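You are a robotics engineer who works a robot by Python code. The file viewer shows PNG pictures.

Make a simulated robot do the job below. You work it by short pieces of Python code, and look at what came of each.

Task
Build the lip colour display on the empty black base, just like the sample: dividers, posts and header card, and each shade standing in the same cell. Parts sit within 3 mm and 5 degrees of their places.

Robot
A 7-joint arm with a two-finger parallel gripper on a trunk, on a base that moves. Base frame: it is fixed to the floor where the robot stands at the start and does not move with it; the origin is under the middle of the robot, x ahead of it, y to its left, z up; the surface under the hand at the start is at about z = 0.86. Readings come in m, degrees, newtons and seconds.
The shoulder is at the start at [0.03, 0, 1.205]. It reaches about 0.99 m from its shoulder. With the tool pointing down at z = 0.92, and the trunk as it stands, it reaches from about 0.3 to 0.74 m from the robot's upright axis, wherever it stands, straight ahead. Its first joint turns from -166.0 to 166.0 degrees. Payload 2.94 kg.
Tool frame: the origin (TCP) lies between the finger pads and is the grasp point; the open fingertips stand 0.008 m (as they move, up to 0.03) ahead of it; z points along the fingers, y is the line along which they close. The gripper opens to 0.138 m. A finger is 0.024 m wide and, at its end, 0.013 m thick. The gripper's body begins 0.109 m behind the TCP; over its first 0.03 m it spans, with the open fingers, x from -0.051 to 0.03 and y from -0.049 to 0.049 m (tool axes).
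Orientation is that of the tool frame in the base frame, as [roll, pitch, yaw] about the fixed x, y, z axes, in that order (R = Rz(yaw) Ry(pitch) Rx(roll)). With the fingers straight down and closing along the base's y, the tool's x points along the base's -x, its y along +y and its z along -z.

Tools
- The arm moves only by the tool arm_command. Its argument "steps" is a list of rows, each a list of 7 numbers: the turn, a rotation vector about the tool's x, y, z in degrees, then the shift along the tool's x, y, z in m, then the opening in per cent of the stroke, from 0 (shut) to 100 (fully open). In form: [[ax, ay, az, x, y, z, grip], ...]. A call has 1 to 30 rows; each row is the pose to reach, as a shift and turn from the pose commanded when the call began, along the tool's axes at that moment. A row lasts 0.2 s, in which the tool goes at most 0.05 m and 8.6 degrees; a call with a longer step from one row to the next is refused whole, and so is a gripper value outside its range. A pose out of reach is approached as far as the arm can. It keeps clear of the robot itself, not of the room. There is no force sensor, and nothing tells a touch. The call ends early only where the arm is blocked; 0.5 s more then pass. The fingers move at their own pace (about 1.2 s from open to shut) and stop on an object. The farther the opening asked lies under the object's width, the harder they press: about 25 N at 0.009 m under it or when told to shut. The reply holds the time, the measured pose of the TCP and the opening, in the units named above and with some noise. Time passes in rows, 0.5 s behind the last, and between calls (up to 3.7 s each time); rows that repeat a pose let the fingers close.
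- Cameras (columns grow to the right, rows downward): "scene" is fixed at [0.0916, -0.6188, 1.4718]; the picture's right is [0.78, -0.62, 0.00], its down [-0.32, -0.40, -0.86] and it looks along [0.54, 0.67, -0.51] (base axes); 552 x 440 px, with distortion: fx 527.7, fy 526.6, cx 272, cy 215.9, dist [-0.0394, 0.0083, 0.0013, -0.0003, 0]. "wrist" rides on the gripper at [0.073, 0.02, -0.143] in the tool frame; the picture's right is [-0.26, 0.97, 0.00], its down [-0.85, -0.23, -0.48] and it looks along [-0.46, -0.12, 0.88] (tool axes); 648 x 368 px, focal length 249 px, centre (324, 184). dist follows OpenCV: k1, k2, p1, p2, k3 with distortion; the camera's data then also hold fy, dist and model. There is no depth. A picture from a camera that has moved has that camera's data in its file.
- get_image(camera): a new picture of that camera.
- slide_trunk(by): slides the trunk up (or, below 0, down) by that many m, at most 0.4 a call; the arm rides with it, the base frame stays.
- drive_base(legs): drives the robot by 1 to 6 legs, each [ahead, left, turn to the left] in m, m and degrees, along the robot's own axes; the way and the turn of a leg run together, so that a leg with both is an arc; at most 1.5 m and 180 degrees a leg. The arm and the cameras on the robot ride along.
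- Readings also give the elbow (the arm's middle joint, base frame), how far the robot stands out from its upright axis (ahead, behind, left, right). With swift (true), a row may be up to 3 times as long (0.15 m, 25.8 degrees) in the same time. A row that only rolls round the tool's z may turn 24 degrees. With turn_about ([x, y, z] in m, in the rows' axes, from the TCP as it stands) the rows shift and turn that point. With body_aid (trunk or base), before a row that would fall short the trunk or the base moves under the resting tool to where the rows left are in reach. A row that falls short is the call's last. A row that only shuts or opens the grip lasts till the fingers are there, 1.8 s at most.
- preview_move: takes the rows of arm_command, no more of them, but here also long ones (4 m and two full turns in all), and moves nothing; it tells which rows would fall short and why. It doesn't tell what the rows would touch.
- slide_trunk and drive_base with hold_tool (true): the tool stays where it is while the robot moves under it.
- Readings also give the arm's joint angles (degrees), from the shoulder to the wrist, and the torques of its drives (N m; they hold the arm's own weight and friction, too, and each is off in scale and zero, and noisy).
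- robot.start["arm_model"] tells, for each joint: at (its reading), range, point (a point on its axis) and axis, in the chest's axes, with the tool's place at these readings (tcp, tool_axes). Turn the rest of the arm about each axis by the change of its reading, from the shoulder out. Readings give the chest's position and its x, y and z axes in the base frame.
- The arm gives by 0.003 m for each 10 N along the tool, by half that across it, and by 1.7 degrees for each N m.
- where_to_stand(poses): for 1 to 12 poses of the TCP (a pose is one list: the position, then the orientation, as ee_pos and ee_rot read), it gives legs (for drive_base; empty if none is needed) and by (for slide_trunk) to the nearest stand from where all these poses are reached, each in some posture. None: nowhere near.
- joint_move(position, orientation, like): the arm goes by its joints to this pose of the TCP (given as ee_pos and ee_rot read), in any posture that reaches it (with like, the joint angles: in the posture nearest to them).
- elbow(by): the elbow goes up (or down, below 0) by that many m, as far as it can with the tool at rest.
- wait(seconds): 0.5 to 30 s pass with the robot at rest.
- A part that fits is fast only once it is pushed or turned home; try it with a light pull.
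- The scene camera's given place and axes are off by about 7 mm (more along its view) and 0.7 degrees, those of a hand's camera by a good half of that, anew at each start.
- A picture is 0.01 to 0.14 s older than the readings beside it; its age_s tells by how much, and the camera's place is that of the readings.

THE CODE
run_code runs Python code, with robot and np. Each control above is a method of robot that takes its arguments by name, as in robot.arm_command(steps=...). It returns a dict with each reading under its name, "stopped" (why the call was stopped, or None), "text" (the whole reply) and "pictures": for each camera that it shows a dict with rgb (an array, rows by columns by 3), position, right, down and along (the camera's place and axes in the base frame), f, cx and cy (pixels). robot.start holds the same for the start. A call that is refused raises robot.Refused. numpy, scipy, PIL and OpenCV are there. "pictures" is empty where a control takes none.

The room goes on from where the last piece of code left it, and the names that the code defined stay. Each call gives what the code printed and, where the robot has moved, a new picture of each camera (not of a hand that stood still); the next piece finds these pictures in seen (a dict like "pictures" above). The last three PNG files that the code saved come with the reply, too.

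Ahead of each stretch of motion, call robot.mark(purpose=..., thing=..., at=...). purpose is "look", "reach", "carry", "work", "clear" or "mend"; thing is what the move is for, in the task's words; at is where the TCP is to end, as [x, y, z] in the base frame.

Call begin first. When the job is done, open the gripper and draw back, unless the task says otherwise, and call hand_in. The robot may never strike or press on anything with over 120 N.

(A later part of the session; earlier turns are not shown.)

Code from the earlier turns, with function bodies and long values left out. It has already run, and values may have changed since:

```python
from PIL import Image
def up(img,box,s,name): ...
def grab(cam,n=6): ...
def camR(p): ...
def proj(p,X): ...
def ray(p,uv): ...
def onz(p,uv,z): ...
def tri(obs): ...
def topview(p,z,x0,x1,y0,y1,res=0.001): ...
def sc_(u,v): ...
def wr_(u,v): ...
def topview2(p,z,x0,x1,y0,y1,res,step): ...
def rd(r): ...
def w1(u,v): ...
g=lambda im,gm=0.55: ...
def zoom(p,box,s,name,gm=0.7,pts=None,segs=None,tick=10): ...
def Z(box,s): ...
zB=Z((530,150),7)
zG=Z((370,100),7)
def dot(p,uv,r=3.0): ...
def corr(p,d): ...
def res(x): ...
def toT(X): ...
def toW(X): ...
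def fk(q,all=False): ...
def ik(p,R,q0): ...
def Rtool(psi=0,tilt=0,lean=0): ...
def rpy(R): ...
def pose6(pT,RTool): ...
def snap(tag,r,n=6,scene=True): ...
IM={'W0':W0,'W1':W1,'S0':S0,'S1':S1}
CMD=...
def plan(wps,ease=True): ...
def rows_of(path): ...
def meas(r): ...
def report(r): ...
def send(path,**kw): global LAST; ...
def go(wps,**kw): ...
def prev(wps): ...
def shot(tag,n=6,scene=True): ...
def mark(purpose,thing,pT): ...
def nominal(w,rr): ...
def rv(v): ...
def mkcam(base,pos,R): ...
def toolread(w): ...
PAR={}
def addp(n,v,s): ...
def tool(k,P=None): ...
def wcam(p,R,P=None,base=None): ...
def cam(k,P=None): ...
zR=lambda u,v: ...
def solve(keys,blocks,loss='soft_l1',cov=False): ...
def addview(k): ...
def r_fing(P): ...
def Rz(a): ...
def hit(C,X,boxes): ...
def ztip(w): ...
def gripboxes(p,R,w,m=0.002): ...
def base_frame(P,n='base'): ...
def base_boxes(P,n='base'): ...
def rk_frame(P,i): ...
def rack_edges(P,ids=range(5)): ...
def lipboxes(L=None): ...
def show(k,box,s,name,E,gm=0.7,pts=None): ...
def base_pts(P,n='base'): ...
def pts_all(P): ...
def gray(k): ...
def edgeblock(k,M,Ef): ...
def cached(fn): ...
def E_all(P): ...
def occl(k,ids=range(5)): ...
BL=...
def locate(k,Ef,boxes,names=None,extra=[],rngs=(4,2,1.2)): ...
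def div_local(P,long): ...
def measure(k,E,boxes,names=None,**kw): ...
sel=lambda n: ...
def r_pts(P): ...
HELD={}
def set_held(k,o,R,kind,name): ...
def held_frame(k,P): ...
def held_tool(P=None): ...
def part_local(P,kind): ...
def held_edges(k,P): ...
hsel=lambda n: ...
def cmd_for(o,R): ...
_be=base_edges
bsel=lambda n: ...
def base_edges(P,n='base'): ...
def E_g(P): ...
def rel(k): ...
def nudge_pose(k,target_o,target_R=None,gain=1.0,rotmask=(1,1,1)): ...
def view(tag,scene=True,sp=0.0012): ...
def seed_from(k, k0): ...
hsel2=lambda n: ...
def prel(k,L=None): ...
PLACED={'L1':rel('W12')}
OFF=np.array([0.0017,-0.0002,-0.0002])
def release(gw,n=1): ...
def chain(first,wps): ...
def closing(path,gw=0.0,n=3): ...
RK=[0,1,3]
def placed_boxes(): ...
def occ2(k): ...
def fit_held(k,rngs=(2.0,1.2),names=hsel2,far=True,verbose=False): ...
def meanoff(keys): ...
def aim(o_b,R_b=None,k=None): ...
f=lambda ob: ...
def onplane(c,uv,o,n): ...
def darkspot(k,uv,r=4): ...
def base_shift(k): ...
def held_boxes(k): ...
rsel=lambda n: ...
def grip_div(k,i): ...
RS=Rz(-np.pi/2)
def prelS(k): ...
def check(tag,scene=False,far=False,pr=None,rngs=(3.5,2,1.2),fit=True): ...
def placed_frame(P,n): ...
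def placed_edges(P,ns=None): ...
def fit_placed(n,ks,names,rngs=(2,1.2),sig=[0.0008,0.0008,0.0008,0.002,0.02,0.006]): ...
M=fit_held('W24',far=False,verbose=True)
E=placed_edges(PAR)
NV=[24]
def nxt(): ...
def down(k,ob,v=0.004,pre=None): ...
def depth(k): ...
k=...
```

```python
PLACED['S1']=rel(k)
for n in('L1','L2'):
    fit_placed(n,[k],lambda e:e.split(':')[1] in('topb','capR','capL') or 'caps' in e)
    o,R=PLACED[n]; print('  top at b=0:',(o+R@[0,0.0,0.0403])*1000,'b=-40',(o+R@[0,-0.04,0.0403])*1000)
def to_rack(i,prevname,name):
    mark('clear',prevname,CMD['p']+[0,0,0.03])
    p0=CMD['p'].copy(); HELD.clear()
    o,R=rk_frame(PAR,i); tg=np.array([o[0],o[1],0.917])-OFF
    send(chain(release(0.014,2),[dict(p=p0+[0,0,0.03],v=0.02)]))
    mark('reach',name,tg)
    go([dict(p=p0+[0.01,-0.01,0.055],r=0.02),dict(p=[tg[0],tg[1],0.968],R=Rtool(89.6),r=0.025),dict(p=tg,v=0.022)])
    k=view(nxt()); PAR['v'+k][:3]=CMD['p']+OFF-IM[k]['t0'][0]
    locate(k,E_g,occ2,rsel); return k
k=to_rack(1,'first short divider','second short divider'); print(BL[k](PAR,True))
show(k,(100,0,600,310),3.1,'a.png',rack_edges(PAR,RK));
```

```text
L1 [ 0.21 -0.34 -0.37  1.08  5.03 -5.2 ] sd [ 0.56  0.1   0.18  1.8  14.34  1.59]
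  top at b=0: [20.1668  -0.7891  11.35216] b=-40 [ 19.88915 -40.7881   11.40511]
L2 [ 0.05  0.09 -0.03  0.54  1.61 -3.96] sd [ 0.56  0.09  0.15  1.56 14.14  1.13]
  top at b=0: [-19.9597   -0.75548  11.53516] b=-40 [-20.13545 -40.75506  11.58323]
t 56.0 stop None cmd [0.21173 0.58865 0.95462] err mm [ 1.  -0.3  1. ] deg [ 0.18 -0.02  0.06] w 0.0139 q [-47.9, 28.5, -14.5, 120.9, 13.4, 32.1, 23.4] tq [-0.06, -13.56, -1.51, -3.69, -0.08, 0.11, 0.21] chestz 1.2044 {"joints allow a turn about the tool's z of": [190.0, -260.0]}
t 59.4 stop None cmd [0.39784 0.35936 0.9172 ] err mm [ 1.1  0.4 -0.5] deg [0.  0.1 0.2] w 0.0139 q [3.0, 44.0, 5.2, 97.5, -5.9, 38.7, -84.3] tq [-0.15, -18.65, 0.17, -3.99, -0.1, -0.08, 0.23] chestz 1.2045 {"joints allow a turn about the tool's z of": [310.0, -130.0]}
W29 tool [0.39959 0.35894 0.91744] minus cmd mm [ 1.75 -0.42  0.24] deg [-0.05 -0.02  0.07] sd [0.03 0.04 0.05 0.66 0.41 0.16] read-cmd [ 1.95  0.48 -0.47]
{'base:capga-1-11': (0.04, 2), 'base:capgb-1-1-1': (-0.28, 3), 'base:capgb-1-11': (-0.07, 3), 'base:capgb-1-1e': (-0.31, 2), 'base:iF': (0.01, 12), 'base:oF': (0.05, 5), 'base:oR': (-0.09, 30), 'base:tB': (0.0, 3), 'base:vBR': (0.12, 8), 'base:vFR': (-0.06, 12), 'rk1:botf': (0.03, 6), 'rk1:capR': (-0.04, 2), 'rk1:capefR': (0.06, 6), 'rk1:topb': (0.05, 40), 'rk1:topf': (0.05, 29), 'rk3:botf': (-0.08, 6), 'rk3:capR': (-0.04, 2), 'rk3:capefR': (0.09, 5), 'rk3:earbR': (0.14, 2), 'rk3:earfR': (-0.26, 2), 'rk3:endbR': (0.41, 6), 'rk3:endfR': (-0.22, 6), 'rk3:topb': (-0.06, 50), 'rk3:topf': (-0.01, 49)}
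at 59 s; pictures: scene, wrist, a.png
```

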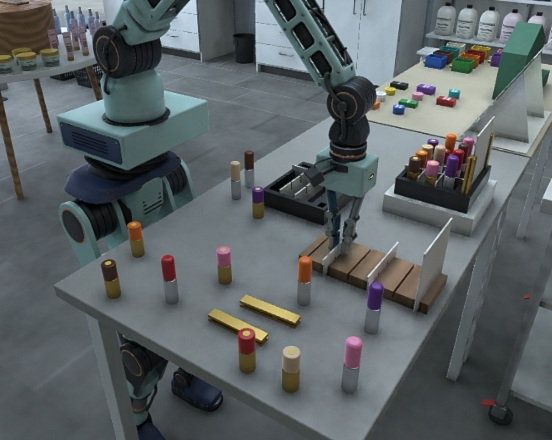

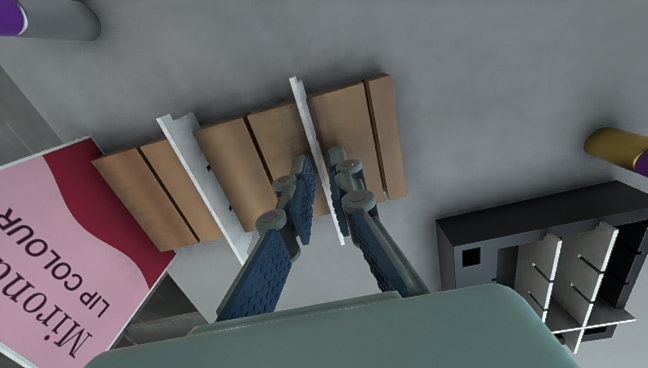

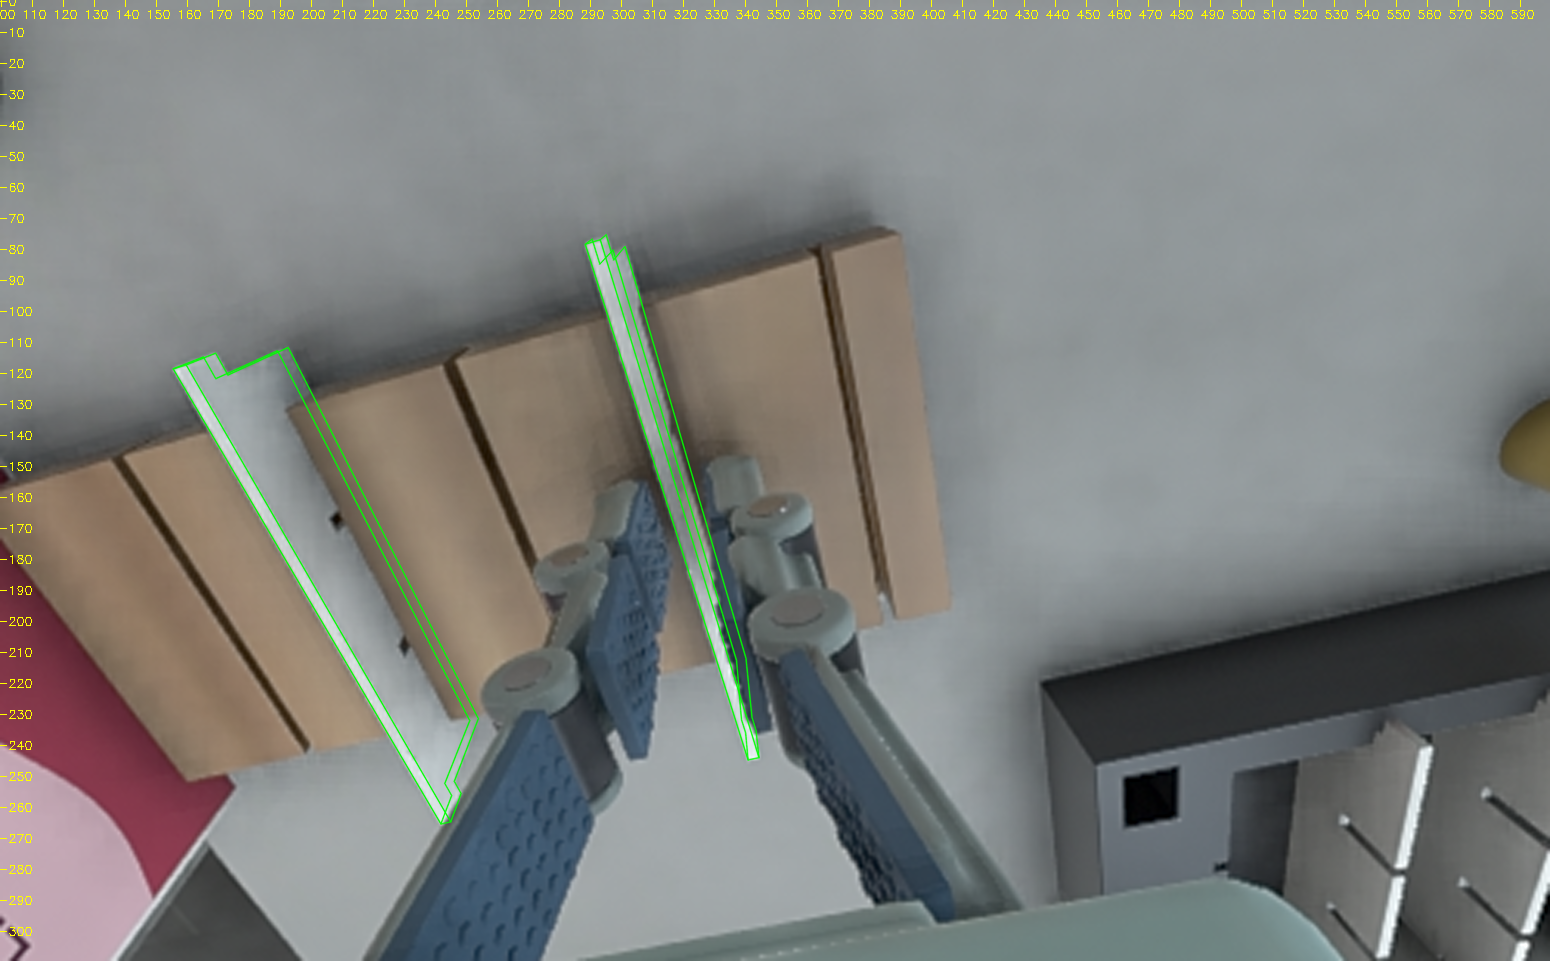

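```python
def short_in(k,i,b,name):
    locate(k,E_g,occ2,rsel,extra=['rk%d'%i],rngs=(1.2,))
    grip_div(k,i); HELD['o'][0]+=0.0003
    pt,Rt=aim([0,b-0.0003,0.0145],RS)
    mark('carry',name,pt-[0,0,0.043])
    p0=CMD['p'].copy()
    go([dict(p=p0+[0,0,0.028],v=0.014,r=0),dict(p=p0+[-0.002,0,0.075],v=0.03,r=0.02),dict(p=pt+[0,0,0.024],R=Rt,r=0.015),dict(p=pt,v=0.012)])
    k=check(nxt())
    down(k,[-0.0001,b-0.0003,0.0085]); k=check(nxt())
    if depth(k)>0.0100: return k
    down(k,[-0.0001,b-0.0003,-0.003]); k=check(nxt())
    if depth(k)>-0.0019: return k
    down(k,[-0.0001,b-0.0006,-0.0125]); k=check(nxt())
    if depth(k)>-0.0112: return k
    down(k,[-0.0001,b-0.0004,-0.0290],v=0.006); k=check(nxt(),scene=True)
    return k
k=short_in(k,1,0.0,'second short divider')
show(k,(130,0,450,290),4,'a.png',{},gm=0.7);
```

```text
W29 tool [0.39937 0.35895 0.91762] minus cmd mm [ 1.53 -0.41  0.42] deg [-0.05 -0.09  0.04] sd [0.1  0.04 0.09 0.68 0.63 0.23] read-cmd [ 1.95  0.48 -0.47]
(array([-0.00026,  0.0001 ,  0.05383]), array([[-0.0008 , -1.     ,  0.00089],
       [-1.     ,  0.0008 ,  0.0005 ],
       [-0.0005 , -0.00089, -1.     ]]))
t 60.8 stop None cmd [0.39784 0.35936 0.9172 ] err mm [ 1.4 -0.2  0. ] deg [-0.  -0.2 -0.1] w 0.0027 q [3.0, 43.9, 5.3, 97.6, -5.9, 38.7, -84.3] tq [0.09, -18.49, 0.36, -4.35, -0.03, -0.04, 0.22] chestz 1.2045 {"joints allow a turn about the tool's z of": [310.0, -130.0]}
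t 64.8 stop None cmd [0.21153 0.54886 0.96885] err mm [ 0.5 -0.3 -1. ] deg [-0.12 -0.11  0.16] w 0.0027 q [-40.8, 23.9, -11.4, 125.3, 8.8, 31.4, 22.4] tq [0.29, -13.63, -0.72, -3.6, -0.01, 0.06, 0.16] chestz 1.2046 {"joints allow a turn about the tool's z of": [200.0, -260.0]}
W30 tool [0.21321 0.54843 0.96788] minus cmd mm [ 1.68 -0.43 -0.97] deg [ 0.22 -0.01  0.18] sd [0.07 0.08 0.07 0.8  0.74 0.37] read-cmd [ 1.76  0.88 -0.48]
held [-0.07 -0.27 -0.03 -0.15  0.18  1.78] 
bottom centre [ 0.15 -0.7  13.95] rot [ 0.22 -0.04  0.03] ends [-61.96  -0.74  13.91] [62.25 -0.67 13.99]
t 65.8 stop None cmd [0.21131 0.54893 0.96282] err mm [0.6 0.8 0.4] deg [-0.02 -0.21  0.16] w 0.0027 q [-40.6, 24.6, -11.1, 125.3, 9.0, 30.6, 22.2] tq [0.41, -12.79, -0.52, -3.37, 0.06, -0.08, 0.17] chestz 1.2046 {"joints allow a turn about the tool's z of": [200.0, -260.0]}
W31 tool [0.21331 0.5486  0.96287] minus cmd mm [ 2.01 -0.33  0.05] deg [ 0.23 -0.07  0.22] sd [0.06 0.08 0.07 0.78 0.73 0.36] read-cmd [ 1.4  -0.37 -0.35]
held [-0.09 -0.22 -0.04 -0.99  0.27  1.9 ] 
bottom centre [ 0.33 -0.48  8.97] rot [ 0.27 -0.09  0.06] ends [-61.78  -0.55   8.87] [62.43 -0.41  9.07]
t 66.7 stop None cmd [0.21124 0.54888 0.95131] err mm [ 0.7 -0.2  0.8] deg [-0.02 -0.11  0.16] w 0.0027 q [-40.0, 26.1, -10.6, 125.4, 9.6, 29.1, 21.7] tq [-0.51, -11.37, -1.0, -2.06, -0.12, -0.58, 0.26] chestz 1.2047 {"joints allow a turn about the tool's z of": [200.0, -260.0]}
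W32 tool [0.21254 0.54816 0.95338] minus cmd mm [ 1.31 -0.72  2.07] deg [0.21 0.1  0.13] sd [0.05 0.07 0.07 0.78 0.72 0.35] read-cmd [ 1.13 -1.07  1.49]
held [-0.07 -0.18 -0.05 -1.69  0.25  1.48] 
bottom centre [-0.62 -0.89 -0.53] rot [0.3  0.07 0.  ] ends [-62.73  -0.9   -0.45] [61.49 -0.89 -0.61]
at 67 s; pictures: scene, wrist, a.png
```

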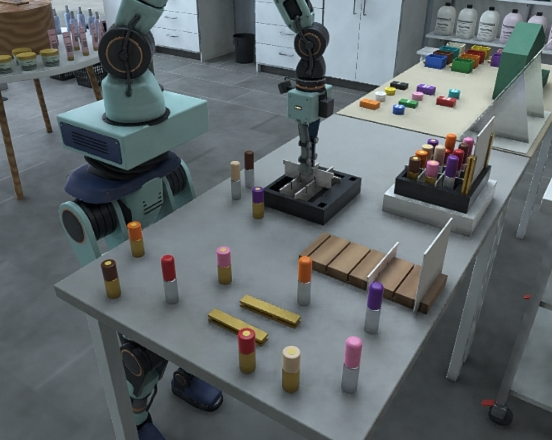

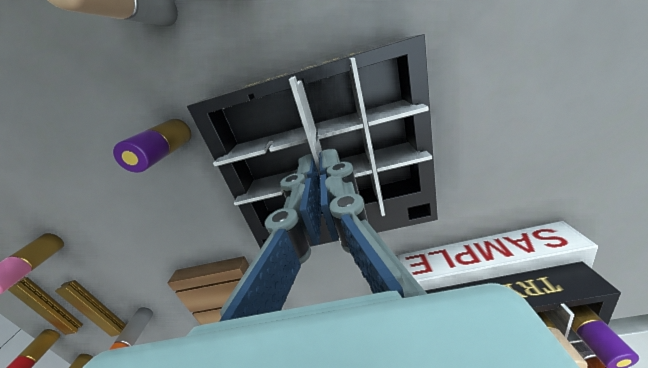

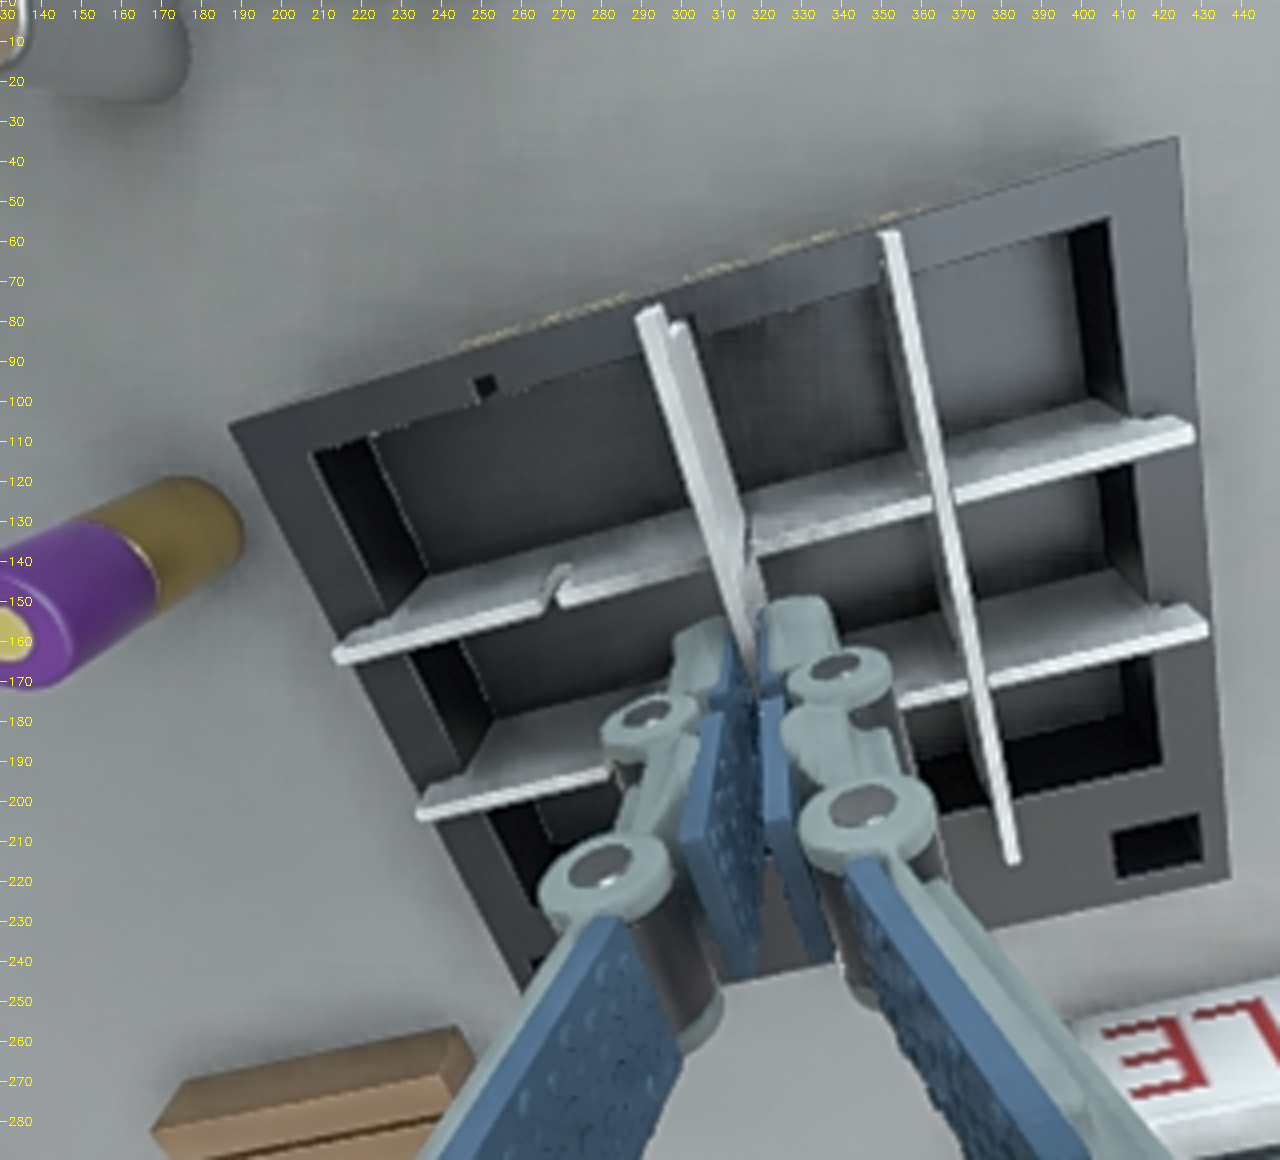

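```python
OFFB=np.array([0.0018,-0.00047,-0.0001])
def sweep(k,pts):
    return send([(aim(q,None,k)[0],CMD['R'],CMD['g']) for q in pts])
sweep(k,[[-0.0001,-0.0005,-0.0008],[-0.0001,-0.0001,-0.0014],[-0.0001,0.0003,-0.0018],[-0.0001,0.0006,-0.002],[-0.0001,-0.0001,-0.003]])
k=check(nxt())
if depth(k)<-0.0019:
    down(k,[-0.0001,-0.0006,-0.0125]); k=check(nxt())
    if depth(k)<-0.0112:
        down(k,[-0.0001,-0.0004,-0.0290],v=0.006); k=check(nxt(),scene=True)
show(k,(130,0,450,290),4,'a.png',{},gm=0.7);
```

```text
t 68.0 stop None cmd [0.21126 0.54942 0.951  ] err mm [ 2.1 -0.5 -0.1] deg [-0.02 -0.21  0.16] w 0.0027 q [-40.0, 26.4, -10.5, 125.4, 9.7, 28.8, 21.7] tq [0.87, -13.08, -0.53, -3.35, 0.07, -0.02, 0.16] chestz 1.2046 {"joints allow a turn about the tool's z of": [200.0, -260.0]}
W33 tool [0.21332 0.54888 0.95084] minus cmd mm [ 2.06 -0.54 -0.17] deg [ 0.2  -0.    0.16] sd [0.05 0.07 0.06 0.77 0.72 0.35] read-cmd [ 2.4  -1.06 -0.46]
held [-0.06 -0.24 -0.04 -1.28  0.13  1.95] 
bottom centre [ 0.24 -0.23 -3.07] rot [ 0.27 -0.03  0.01] ends [-61.87  -0.24  -3.11] [62.34 -0.22 -3.04]
t 69.2 stop None cmd [0.21118 0.54898 0.94151] err mm [ 1.  -1.  -0.1] deg [-0.02 -0.21  0.16] w 0.0027 q [-39.5, 27.6, -10.0, 125.6, 10.1, 27.3, 21.3] tq [0.04, -13.26, -0.84, -2.7, -0.03, -0.08, 0.17] chestz 1.2046 {"joints allow a turn about the tool's z of": [200.0, -260.0]}
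W34 tool [0.21284 0.54846 0.94148] minus cmd mm [ 1.66 -0.53 -0.03] deg [ 0.15 -0.04  0.14] sd [0.04 0.06 0.06 0.73 0.7  0.33] read-cmd [ 2.33 -1.95  0.67]
held [-0.11 -0.21 -0.06 -1.86  0.33  2.12] 
bottom centre [ -0.16  -0.67 -12.42] rot [ 0.25 -0.06 -0.02] ends [-62.26  -0.65 -12.48] [ 61.95  -0.7  -12.36]
t 70.3 stop None cmd [0.2111 0.5492 0.925 ] err mm [ 0.5 -0.1 -0.5] deg [-0.02 -0.11  0.26] w 0.0027 q [-38.8, 30.1, -9.1, 125.6, 10.8, 24.9, 20.6] tq [0.59, -13.6, -0.62, -2.57, 0.09, -0.09, 0.17] chestz 1.2046 {"joints allow a turn about the tool's z of": [200.0, -260.0]}
W35 tool [0.21278 0.54883 0.92487] minus cmd mm [ 1.68 -0.37 -0.12] deg [0.11 0.03 0.15] sd [0.03 0.05 0.05 0.69 0.69 0.32] read-cmd [ 0.64 -1.62  0.44]
held [-0.1  -0.2  -0.05 -2.13  0.34  1.43] 
bottom centre [ -0.28  -0.33 -29.03] rot [0.22 0.01 0.03] ends [-62.39  -0.36 -29.02] [ 61.82  -0.29 -29.05]
at 70 s; pictures: scene, wrist, a.png
```

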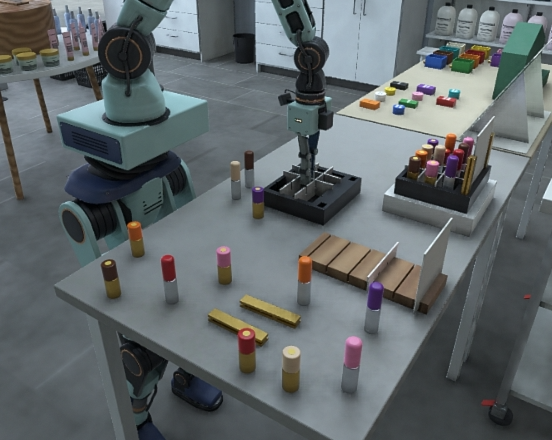

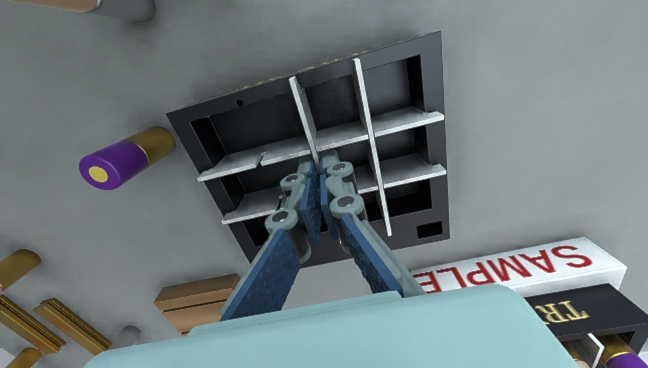

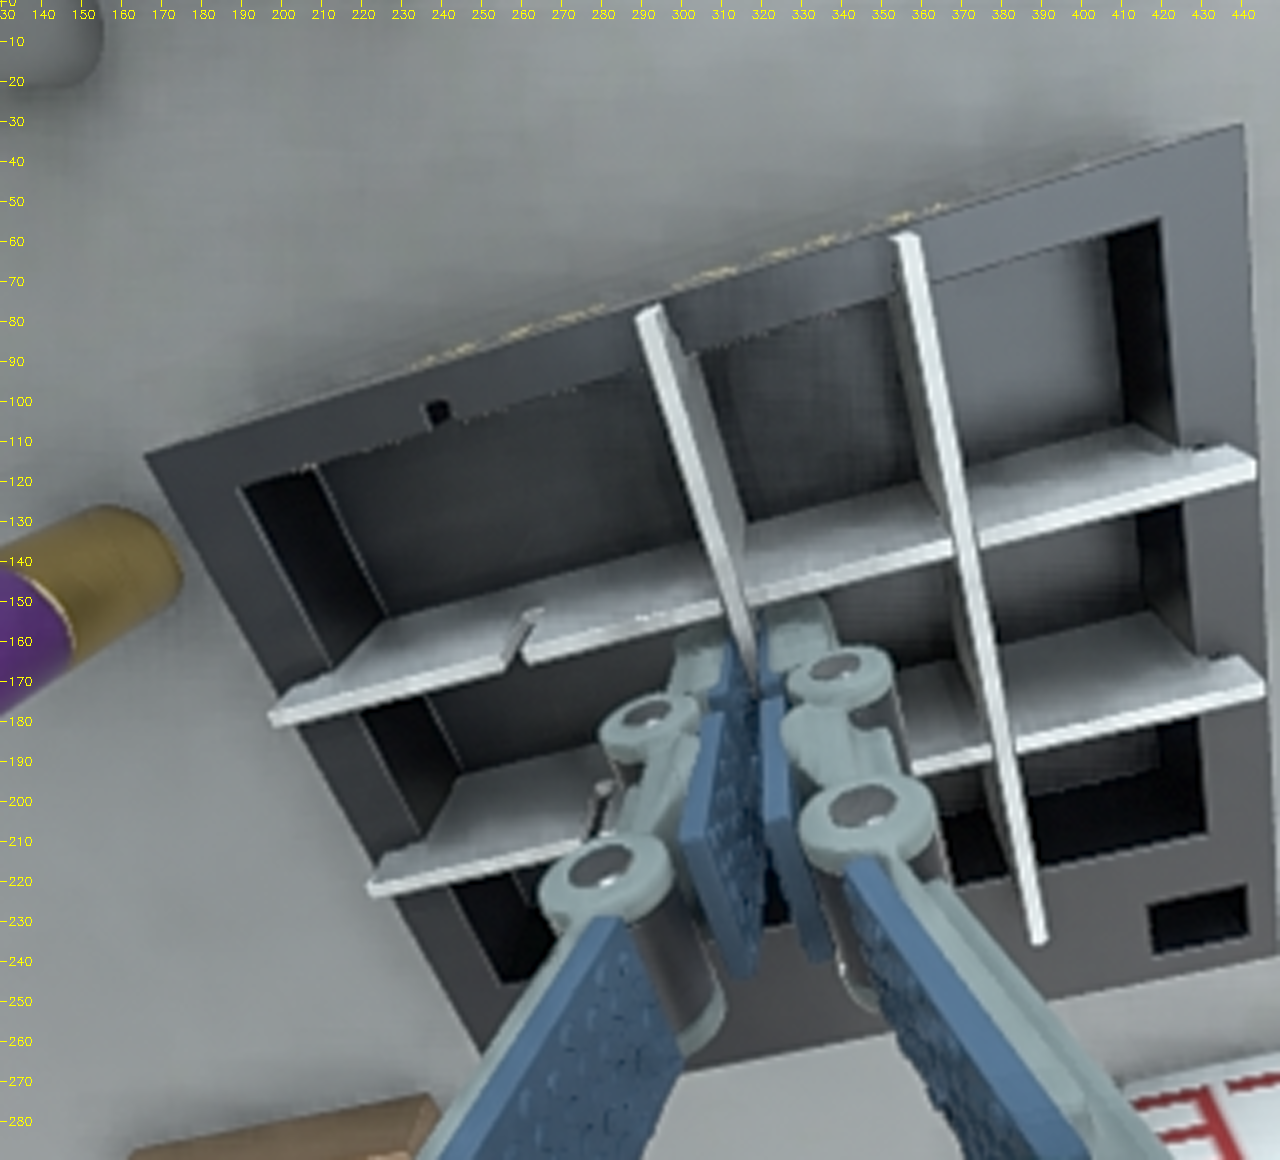

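```python
PLACED['S2']=rel(k)
k=to_rack(3,'second short divider','third short divider'); print(BL[k](PAR,True))
o,R=rk_frame(PAR,3); d=tool(k)[0]-o; print('centring mm',d*1000)
KR=k
if abs(d[0])<0.0012:
    def short_in(k,i,b,name):
        locate(k,E_g,occ2,rsel,rngs=(1.2,))
        grip_div(k,i)
        pt,Rt=aim([0,b-0.0002,0.0145],RS)
        mark('carry',name,pt-[0,0,0.043])
        p0=CMD['p'].copy()
        go([dict(p=p0+[0,0,0.028],v=0.014,r=0),dict(p=p0+[-0.002,0,0.075],v=0.03,r=0.02),dict(p=pt+[0,0,0.024],R=Rt,r=0.015),dict(p=pt,v=0.012)])
        k=check(nxt())
        down(k,[-0.0001,b-0.0002,0.0085]); k=check(nxt())
        if depth(k)>0.0100: return k
        down(k,[-0.0001,b-0.0001,-0.003]); k=check(nxt())
        if depth(k)>-0.0019: return k
        down(k,[-0.0001,b-0.0006,-0.0125]); k=check(nxt())
        if depth(k)>-0.0112: return k
        down(k,[-0.0001,b-0.0004,-0.0295],v=0.006); k=check(nxt(),scene=True)
        return k
    k=short_in(k,3,-0.040,'third short divider')
show(k,(130,0,550,290),3.4,'a.png',{},gm=0.7);
```

```text
t 72.1 stop None cmd [0.2111 0.5492 0.955 ] err mm [ 1.3 -0.3  0.1] deg [-0.02 -0.11  0.26] w 0.0139 q [-40.0, 25.8, -10.5, 125.4, 9.3, 29.4, 22.0] tq [0.07, -13.75, -0.8, -2.93, 0.0, -0.06, 0.22] chestz 1.2046 {"joints allow a turn about the tool's z of": [200.0, -260.0]}
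t 75.6 stop None cmd [0.48832 0.35878 0.9172 ] err mm [ 1.1 -0.5 -0.5] deg [0.  0.2 0.1] w 0.0139 q [3.8, 56.0, 7.8, 72.9, -8.1, 51.9, -84.1] tq [0.22, -21.58, 0.67, -5.17, -0.05, -0.09, 0.22] chestz 1.2047 {"joints allow a turn about the tool's z of": [290.0, -110.0]}
W36 tool [0.49094 0.35822 0.91677] minus cmd mm [ 2.62 -0.56 -0.43] deg [-0.06  0.12  0.08] sd [0.05 0.08 0.21 0.94 0.9  0.31] read-cmd [ 3.28  0.47 -1.51]
{'base:iB': (0.04, 8), 'base:oR': (-0.15, 32), 'base:srF': (-0.11, 5), 'base:srR': (0.31, 6), 'base:tB': (-0.04, 6), 'base:vBR': (0.09, 9), 'rk3:botf': (0.19, 6), 'rk3:capR': (0.07, 2), 'rk3:capefR': (0.09, 6), 'rk3:endfR': (-0.06, 2), 'rk3:topb': (-0.08, 38), 'rk3:topf': (-0.01, 27)}
centring mm [ 0.9213  -0.35586 52.97647]
W36 tool [0.49094 0.35822 0.91677] minus cmd mm [ 2.62 -0.56 -0.43] deg [-0.06  0.12  0.08] sd [0.05 0.08 0.21 0.94 0.9  0.31] read-cmd [ 3.28  0.47 -1.51]
(array([-0.00041,  0.0001 ,  0.05298]), array([[-0.0008 , -1.     ,  0.00106],
       [-1.     ,  0.0008 ,  0.0005 ],
       [-0.0005 , -0.00106, -1.     ]]))
t 76.9 stop None cmd [0.48832 0.35878 0.9172 ] err mm [ 0.8 -0.5 -0.6] deg [0.1 0.2 0. ] w 0.0028 q [3.8, 55.9, 7.8, 73.0, -8.2, 51.8, -84.1] tq [0.36, -21.3, 0.78, -5.59, -0.02, -0.09, 0.19] chestz 1.2047 {"joints allow a turn about the tool's z of": [290.0, -110.0]}
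t 81.0 stop None cmd [0.21109 0.50933 0.9677 ] err mm [-0.2 -0.5 -1.4] deg [-0.02 -0.02  0.06] w 0.0028 q [-34.5, 22.0, -10.3, 128.8, 8.0, 29.7, 17.7] tq [0.68, -12.05, -0.63, -3.58, 0.02, 0.05, 0.16] chestz 1.2047 {"joints allow a turn about the tool's z of": [210.0, -260.0]}
W37 tool [0.21226 0.50823 0.96664] minus cmd mm [ 1.16 -1.1  -1.06] deg [0.27 0.11 0.14] sd [0.07 0.09 0.1  0.89 0.69 0.38] read-cmd [ 1.8  -1.29 -0.97]
held [ 0.35 -0.14 -0.01 -5.64 -1.57  1.41] 
bottom centre [ -1.06 -40.72  13.56] rot [ 0.59 -0.02  0.01] ends [-63.17 -40.73  13.54] [ 61.05 -40.71  13.58]
t 82.1 stop None cmd [0.21141 0.50922 0.96168] err mm [-0.5 -1.1 -0.4] deg [-0.02 -0.02  0.16] w 0.0028 q [-34.1, 22.9, -9.9, 128.9, 8.3, 28.7, 17.3] tq [0.07, -12.96, -0.81, -2.87, -0.01, 0.05, 0.2] chestz 1.2047 {"joints allow a turn about the tool's z of": [210.0, -260.0]}
W38 tool [0.21298 0.5085  0.96048] minus cmd mm [ 1.56 -0.72 -1.2 ] deg [0.2  0.08 0.19] sd [0.06 0.08 0.09 0.87 0.67 0.36] read-cmd [ 0.17  0.15 -0.74]
held [ 0.36 -0.11 -0.03 -5.9  -1.6   1.71] 
bottom centre [ -0.32 -40.5    7.42] rot [ 0.52 -0.05  0.05] ends [-62.42 -40.55   7.36] [ 61.79 -40.44   7.47]
t 83.3 stop None cmd [0.21139 0.50937 0.95016] err mm [ 0.4 -0.9  1.3] deg [-0.02 -0.02  0.16] w 0.0028 q [-33.7, 24.5, -9.4, 129.0, 8.8, 26.9, 16.9] tq [0.29, -12.55, -0.62, -2.86, 0.08, -0.1, 0.17] chestz 1.2047 {"joints allow a turn about the tool's z of": [210.0, -260.0]}
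W39 tool [0.21264 0.50865 0.94982] minus cmd mm [ 1.25 -0.72 -0.35] deg [0.15 0.04 0.17] sd [0.05 0.08 0.09 0.87 0.65 0.36] read-cmd [ 1.95 -1.2   0.8 ]
held [ 0.31 -0.13 -0.05 -5.75 -1.44  2.14] 
bottom centre [ -0.57 -40.41  -3.23] rot [ 0.47 -0.08  0.  ] ends [-62.68 -40.41  -3.31] [ 61.54 -40.4   -3.15]
t 84.4 stop None cmd [0.21132 0.50893 0.94065] err mm [ 1.3 -0.  -0.9] deg [-0.02 -0.02  0.16] w 0.0028 q [-33.2, 26.0, -8.9, 129.1, 9.3, 25.4, 16.4] tq [0.6, -12.98, -0.3, -2.41, 0.06, -0.02, 0.15] chestz 1.2047 {"joints allow a turn about the tool's z of": [210.0, -260.0]}
W40 tool [0.21268 0.50869 0.94064] minus cmd mm [ 1.36 -0.24 -0.01] deg [0.16 0.03 0.17] sd [0.05 0.07 0.09 0.82 0.61 0.33] read-cmd [ 1.01 -0.23  1.15]
held [ 0.34 -0.15 -0.06 -5.91 -1.57  2.6 ] 
bottom centre [ -0.55 -40.37 -12.4 ] rot [ 0.49 -0.1  -0.02] ends [-62.66 -40.35 -12.5 ] [ 61.55 -40.4  -12.29]
t 85.5 stop None cmd [0.21133 0.50913 0.92364] err mm [-0.4  0.3  0.5] deg [-0.02 -0.02  0.16] w 0.0028 q [-32.3, 28.6, -7.9, 129.0, 10.1, 22.8, 15.7] tq [0.5, -11.38, -0.23, -1.94, 0.07, 0.19, 0.17] chestz 1.2048 {"joints allow a turn about the tool's z of": [210.0, -260.0]}
W41 tool [0.21272 0.50862 0.92336] minus cmd mm [ 1.39 -0.52 -0.27] deg [0.18 0.01 0.24] sd [0.04 0.05 0.08 0.77 0.56 0.3 ] read-cmd [ 1.44 -1.01 -0.25]
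held [ 0.25 -0.09 -0.03 -6.07 -1.11  0.7 ] 
bottom centre [ -0.41 -40.37 -29.71] rot [ 0.52 -0.09  0.16] ends [-62.51 -40.54 -29.8 ] [ 61.7  -40.2  -29.61]
at 86 s; pictures: scene, wrist, a.png
```

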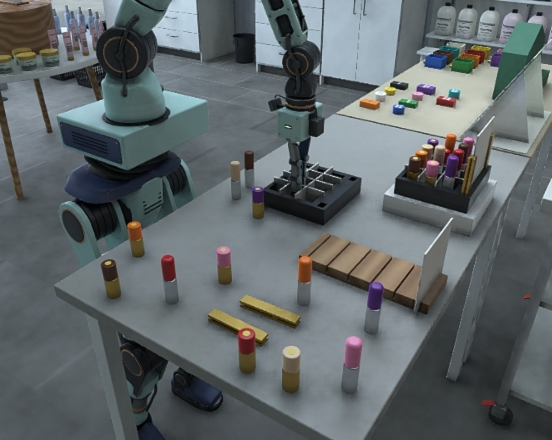

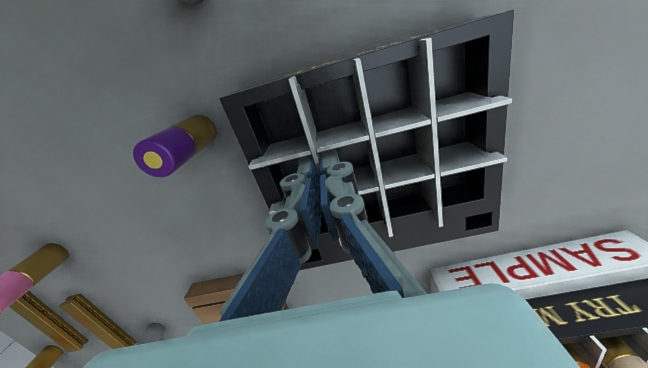

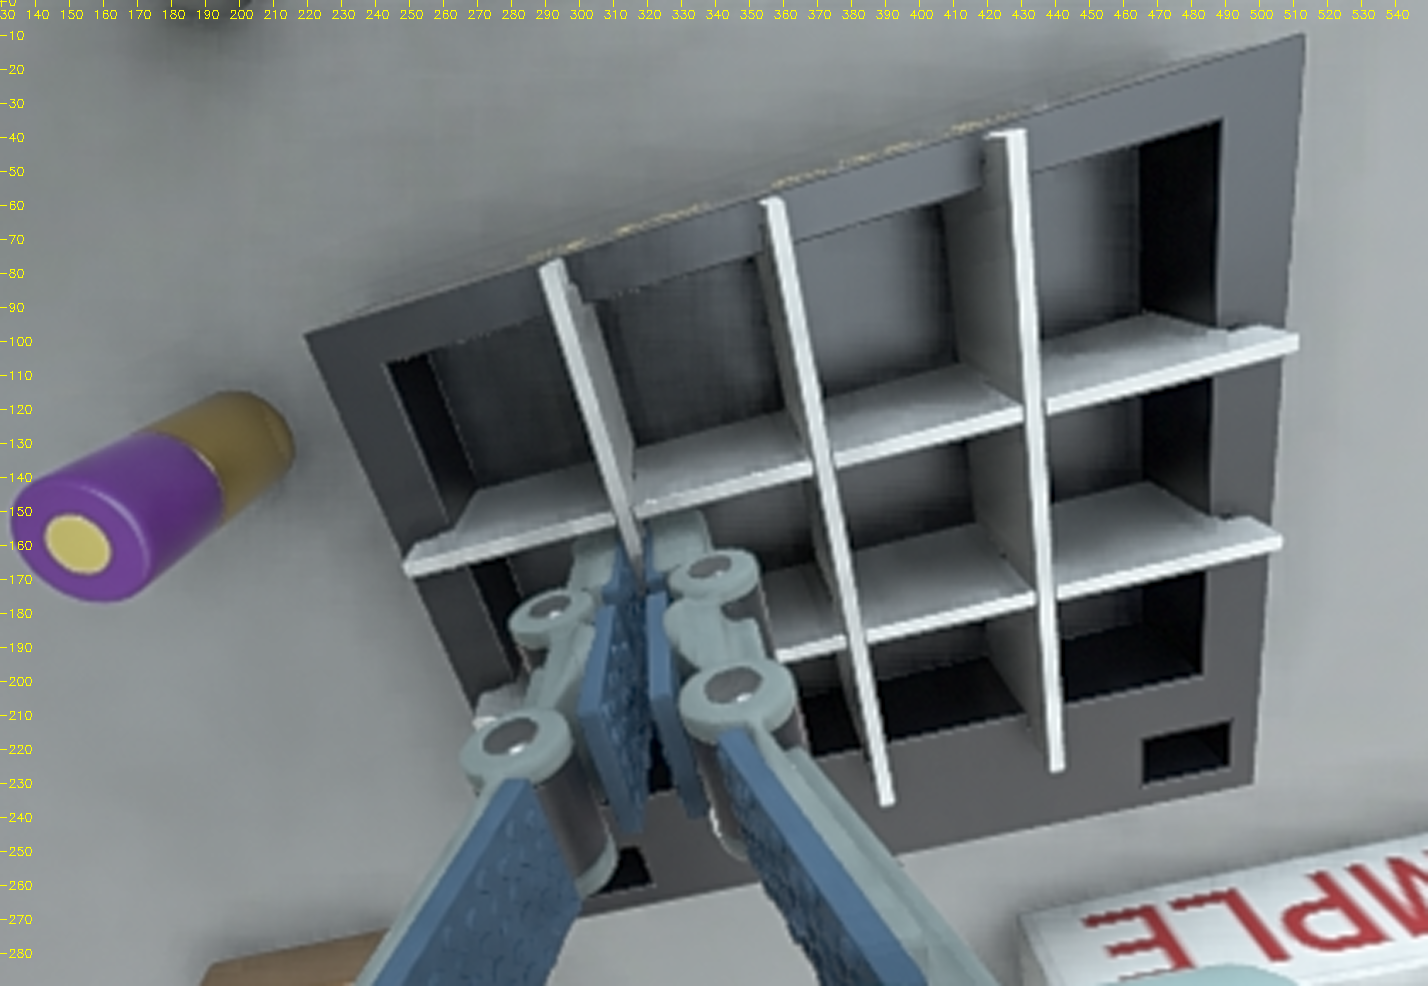

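```python
PLACED['S3']=rel(k); KLAST=k
addp('pdim',[0.0065,0.0097,0.109,0.0021,0.005],[0.001,0.001,0.003,0.001,0.002]) # half thick, half wide, length, half groove, groove depth
addp('cdim',[0.0015,0.0695,0.127],[0.0005,0.003,0.004])
def post_local(P):
    t,w,L,gw,gd=P['pdim']; E={}
    for sx,xn in((-1,'f'),(1,'b')):
        for sy,yn in((-1,'R'),(1,'L')):
            E['l'+xn+yn]=([sx*t,sy*w,0],[sx*t,sy*w,L]); E['g'+xn+yn]=([sx*gw,sy*w,0],[sx*gw,sy*w,L])
        E['bot'+xn]=([sx*t,-w,0],[sx*t,w,0]); E['top'+xn]=([sx*t,-w,L],[sx*t,w,L])
    return E,[([-t,-w,0],[-gw,w,L]),([gw,-w,0],[t,w,L]),([-t,-w+gd,0],[t,w-gd,L])]
def card_local(P):
    t,w,h=P['cdim']; E={}
    for s,sn in((-1,'f'),(1,'b')):
        E['top'+sn]=([s*t,-w,h],[s*t,w,h]); E['bot'+sn]=([s*t,-w,0],[s*t,w,0])
        for e,en in((-1,'R'),(1,'L')): E['end'+sn+en]=([s*t,e*w,0],[s*t,e*w,h])
    for e,en in((-1,'R'),(1,'L')): E['cap'+en]=([-t,e*w,h],[t,e*w,h])
    return E,[([-t,-w,0],[t,w,h])]
def part_local(P,kind):
    return post_local(P) if kind=='post' else card_local(P) if kind=='card' else div_local(P,kind=='long')
RLY=np.array([[0,0,-1],[0,1,0],[1,0,0.]])
addp('ztab',[0.8606],0.0005)
addp('postA',[0.4047,0.0975,0.0],[0.003,0.003,0.03]); addp('postB',[0.4266,0.1626,0.058],[0.003,0.003,0.03])
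def lying_frame(P,n): d=P[n]; return np.array([d[0],d[1],P['ztab'][0]+P['pdim'][0]]),Rz(d[2])@RLY
def obj_edges(P,n,o,R,kind): return {n+':'+e:(o+R@np.array(a),o+R@np.array(b)) for e,(a,b) in part_local(P,kind)[0].items()}
def obj_boxes(o,R,kind): return [(o,R,lo,hi) for lo,hi in part_local(PAR,kind)[1]]
POSTS=['postA','postB']
def post_edges(P):
    E={}
    for n in POSTS: E.update(obj_edges(P,n,*lying_frame(P,n),'post'))
    return E
ims=[show('W3',(140,0,270,95),7,None,post_edges(PAR),gm=0.8),show('W0',(345,85,425,180),7,None,post_edges(PAR),gm=0.8)]
Image.fromarray(np.hstack(ims)).save('a.png')
ims=[zoom(IM['W24'],(0,260,130,360),7,None,0.8),zoom(IM['W37'],(0,260,90,360),7,None,0.8)]
Image.fromarray(np.hstack(ims)).save('b.png')
zoom(IM['W15'],(0,250,230,368),6,'c.png',0.7);
```

```text
at 86 s; pictures: a.png, b.png, c.png
```

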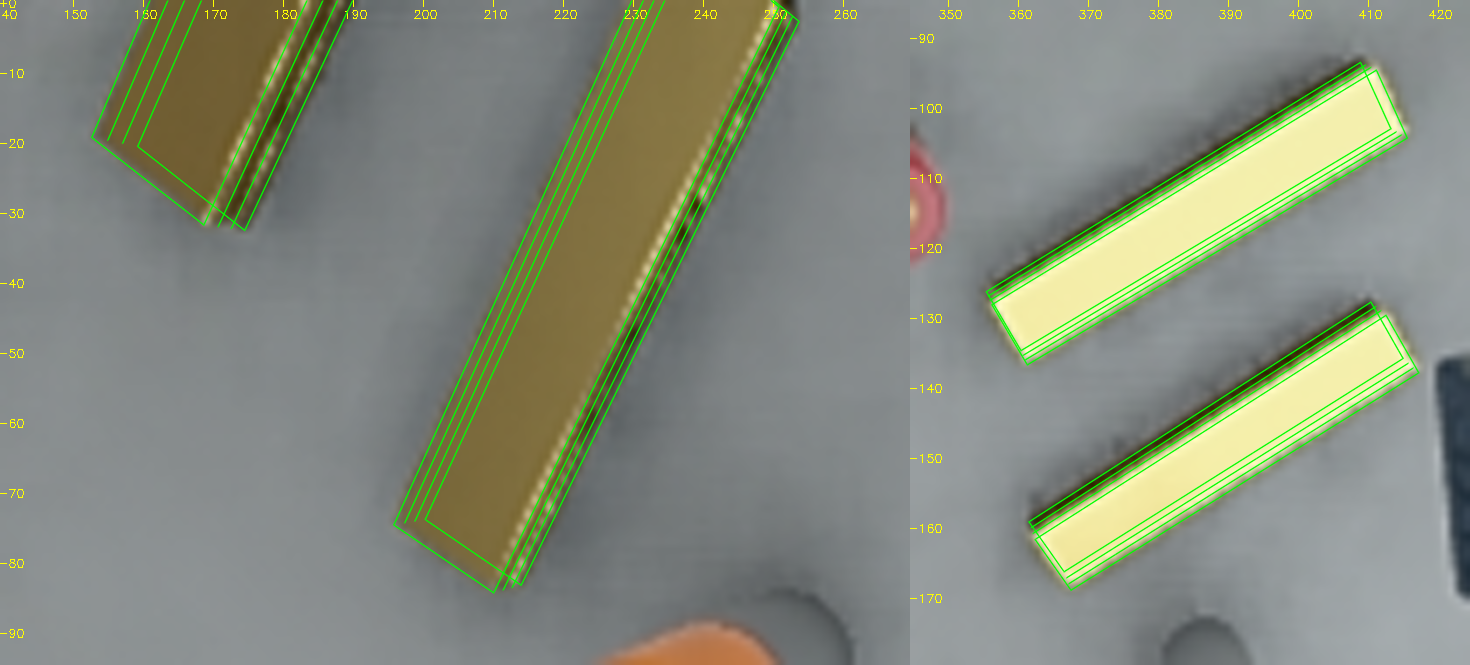

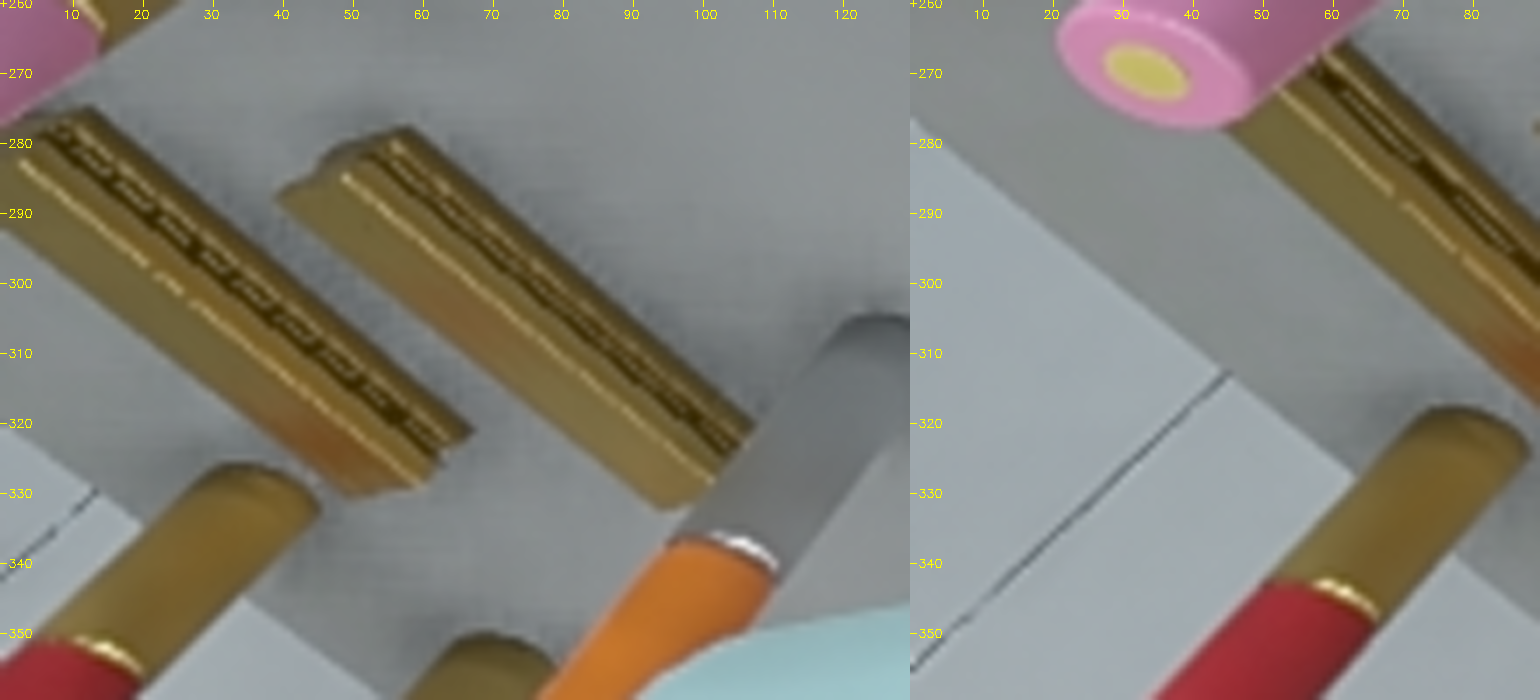

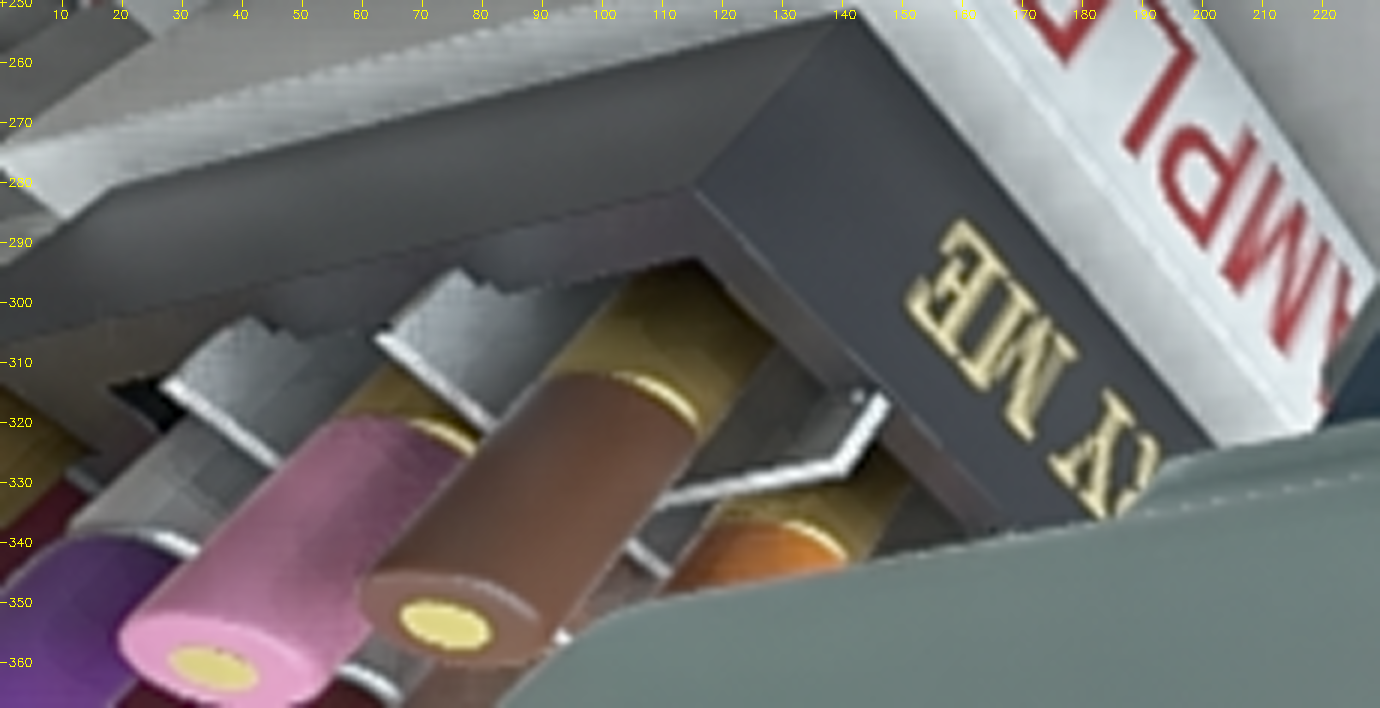

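```python
addp('samp',[0.4715,0.696,0.9455,0.0],[.02,.02,.02,.1])
z15=Z((0,250),6)
SO=[('S1','BR',zG(700,688)),('S1','BRb',zG(680,795)),('S1','FR',zG(180,546)),('S1','FRb',zG(170,650)),('S1','BL',zG(850,462)),('W15','FR',z15(693,190)),('W15','FRb',z15(843,20)),('W15','FRi',z15(693,257)),('W1','FR',zB(317,497)),('W1','BR',zB(228,897)),('W1','BRb',zB(132,803))]
def r_s(P):
    D=base_pts(P,'samp'); return np.ravel([(proj(cam(k,P),D[n])-uv)/0.5 for k,n,uv in SO])
print(solve(['samp'],[r_s]),PAR['samp'],np.round(r_s(PAR)*0.5,1))
so,sR=base_frame(PAR,'samp'); inS=lambda X:np.round(sR.T@(X-so)*1000,1)
for n in('sBrown','sPink','sOrange'): print(n,inS(PAR[n]))
X,e=tri([(cam('S1'),zG(715,400)),(cam('W1'),zB(560,1097))]); print('post top',inS(X),e)
X,e=tri([(cam('S1'),zG(755,254)),(cam('W1'),zB(778,1250))]); print('card corner',inS(X),e)
cS=cam('S1'); zG_=PAR['sBrown'][2]
for n,uv,tall in [('brownG',(319,407),0),('orangeG',(363,364),0),('beigeG',(402,323),0),('purpleG',(441,284),0),('pinkG',(444,437),0),('redG',(533,352),0),('beigeS',(490,325),1),('orangeS',(568,246),1),('purpleS',(580,396),1),('redS',(621,354),1),('brownS',(657,311),1),('pinkS',(689,269),1)]:
    print(n,inS(onz(cS,zG(*uv),zG_+0.019*tall)))
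print('plinth',[onz(cS,sc_(*uv),PAR['samp'][2]-0.0395) for uv in[(958,487),(1178,563),(1243,453)]])
# card in the rack
addp('cardR',[0.580,0.358,0.0,0.0],[0.004,0.004,0.02,0.05])
def cardR_frame(P): d=P['cardR']; return np.array([d[0],d[1],P['zt'][0]]),Rz(d[2])@rv([0,d[3],0])
E=obj_edges(PAR,'card',*cardR_frame(PAR),'card')
ims=[show('W4',(60,90,260,310),4,None,E,gm=0.8),show('W14',(100,80,300,300),4,None,E,gm=0.8)]
Image.fromarray(np.hstack(ims)).save('a.png')
show('S1',(385,110,505,230),8,'b.png',_be(PAR,'samp'),gm=0.8);
```

```text
{'samp': array([0.00056, 0.00047, 0.00041, 0.00446])} [0.47169 0.69789 0.94309 0.01759] [ 0.6 -0.8 -0.2  0.3  0.3 -0.2 -0.4  0.6  0.4 -0.4 -0.4  0.2  2.1 -1.8  0.2  0.2 -0.4 -0.4  0.3  0.8 -0.3  0.5]
sBrown [-41.  -60.9  43. ]
sPink [ -0.6 -60.5  42.3]
sOrange [-41.2 -21.1  43. ]
post top [ 79.5 -76.9  81.8] [array([-0.,  0.]), array([0., 0.])]
card corner [ 80.4 -67.8 124.3] [array([-0.,  0.]), array([0., 0.])]
brownG [-40.1 -61.   43. ]
orangeG [-39.7 -21.4  43. ]
beigeG [-40.1  17.7  43. ]
purpleG [-39.9  57.   43. ]
pinkG [ -0.1 -60.8  43. ]
redG [ 3.3 18.5 43. ]
beigeS [ -4.1 -12.8  62. ]
orangeS [-2.9 66.3 62. ]
purpleS [ 35.7 -50.6  62. ]
redS [ 37.2 -12.2  62. ]
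brownS [37.1 28.  62. ]
pinkS [36.2 68.9 62. ]
plinth [array([0.38852, 0.58548, 0.90359]), array([0.59   , 0.56703, 0.90359]), array([0.58459, 0.80013, 0.90359])]
at 86 s; pictures: a.png, b.png
```

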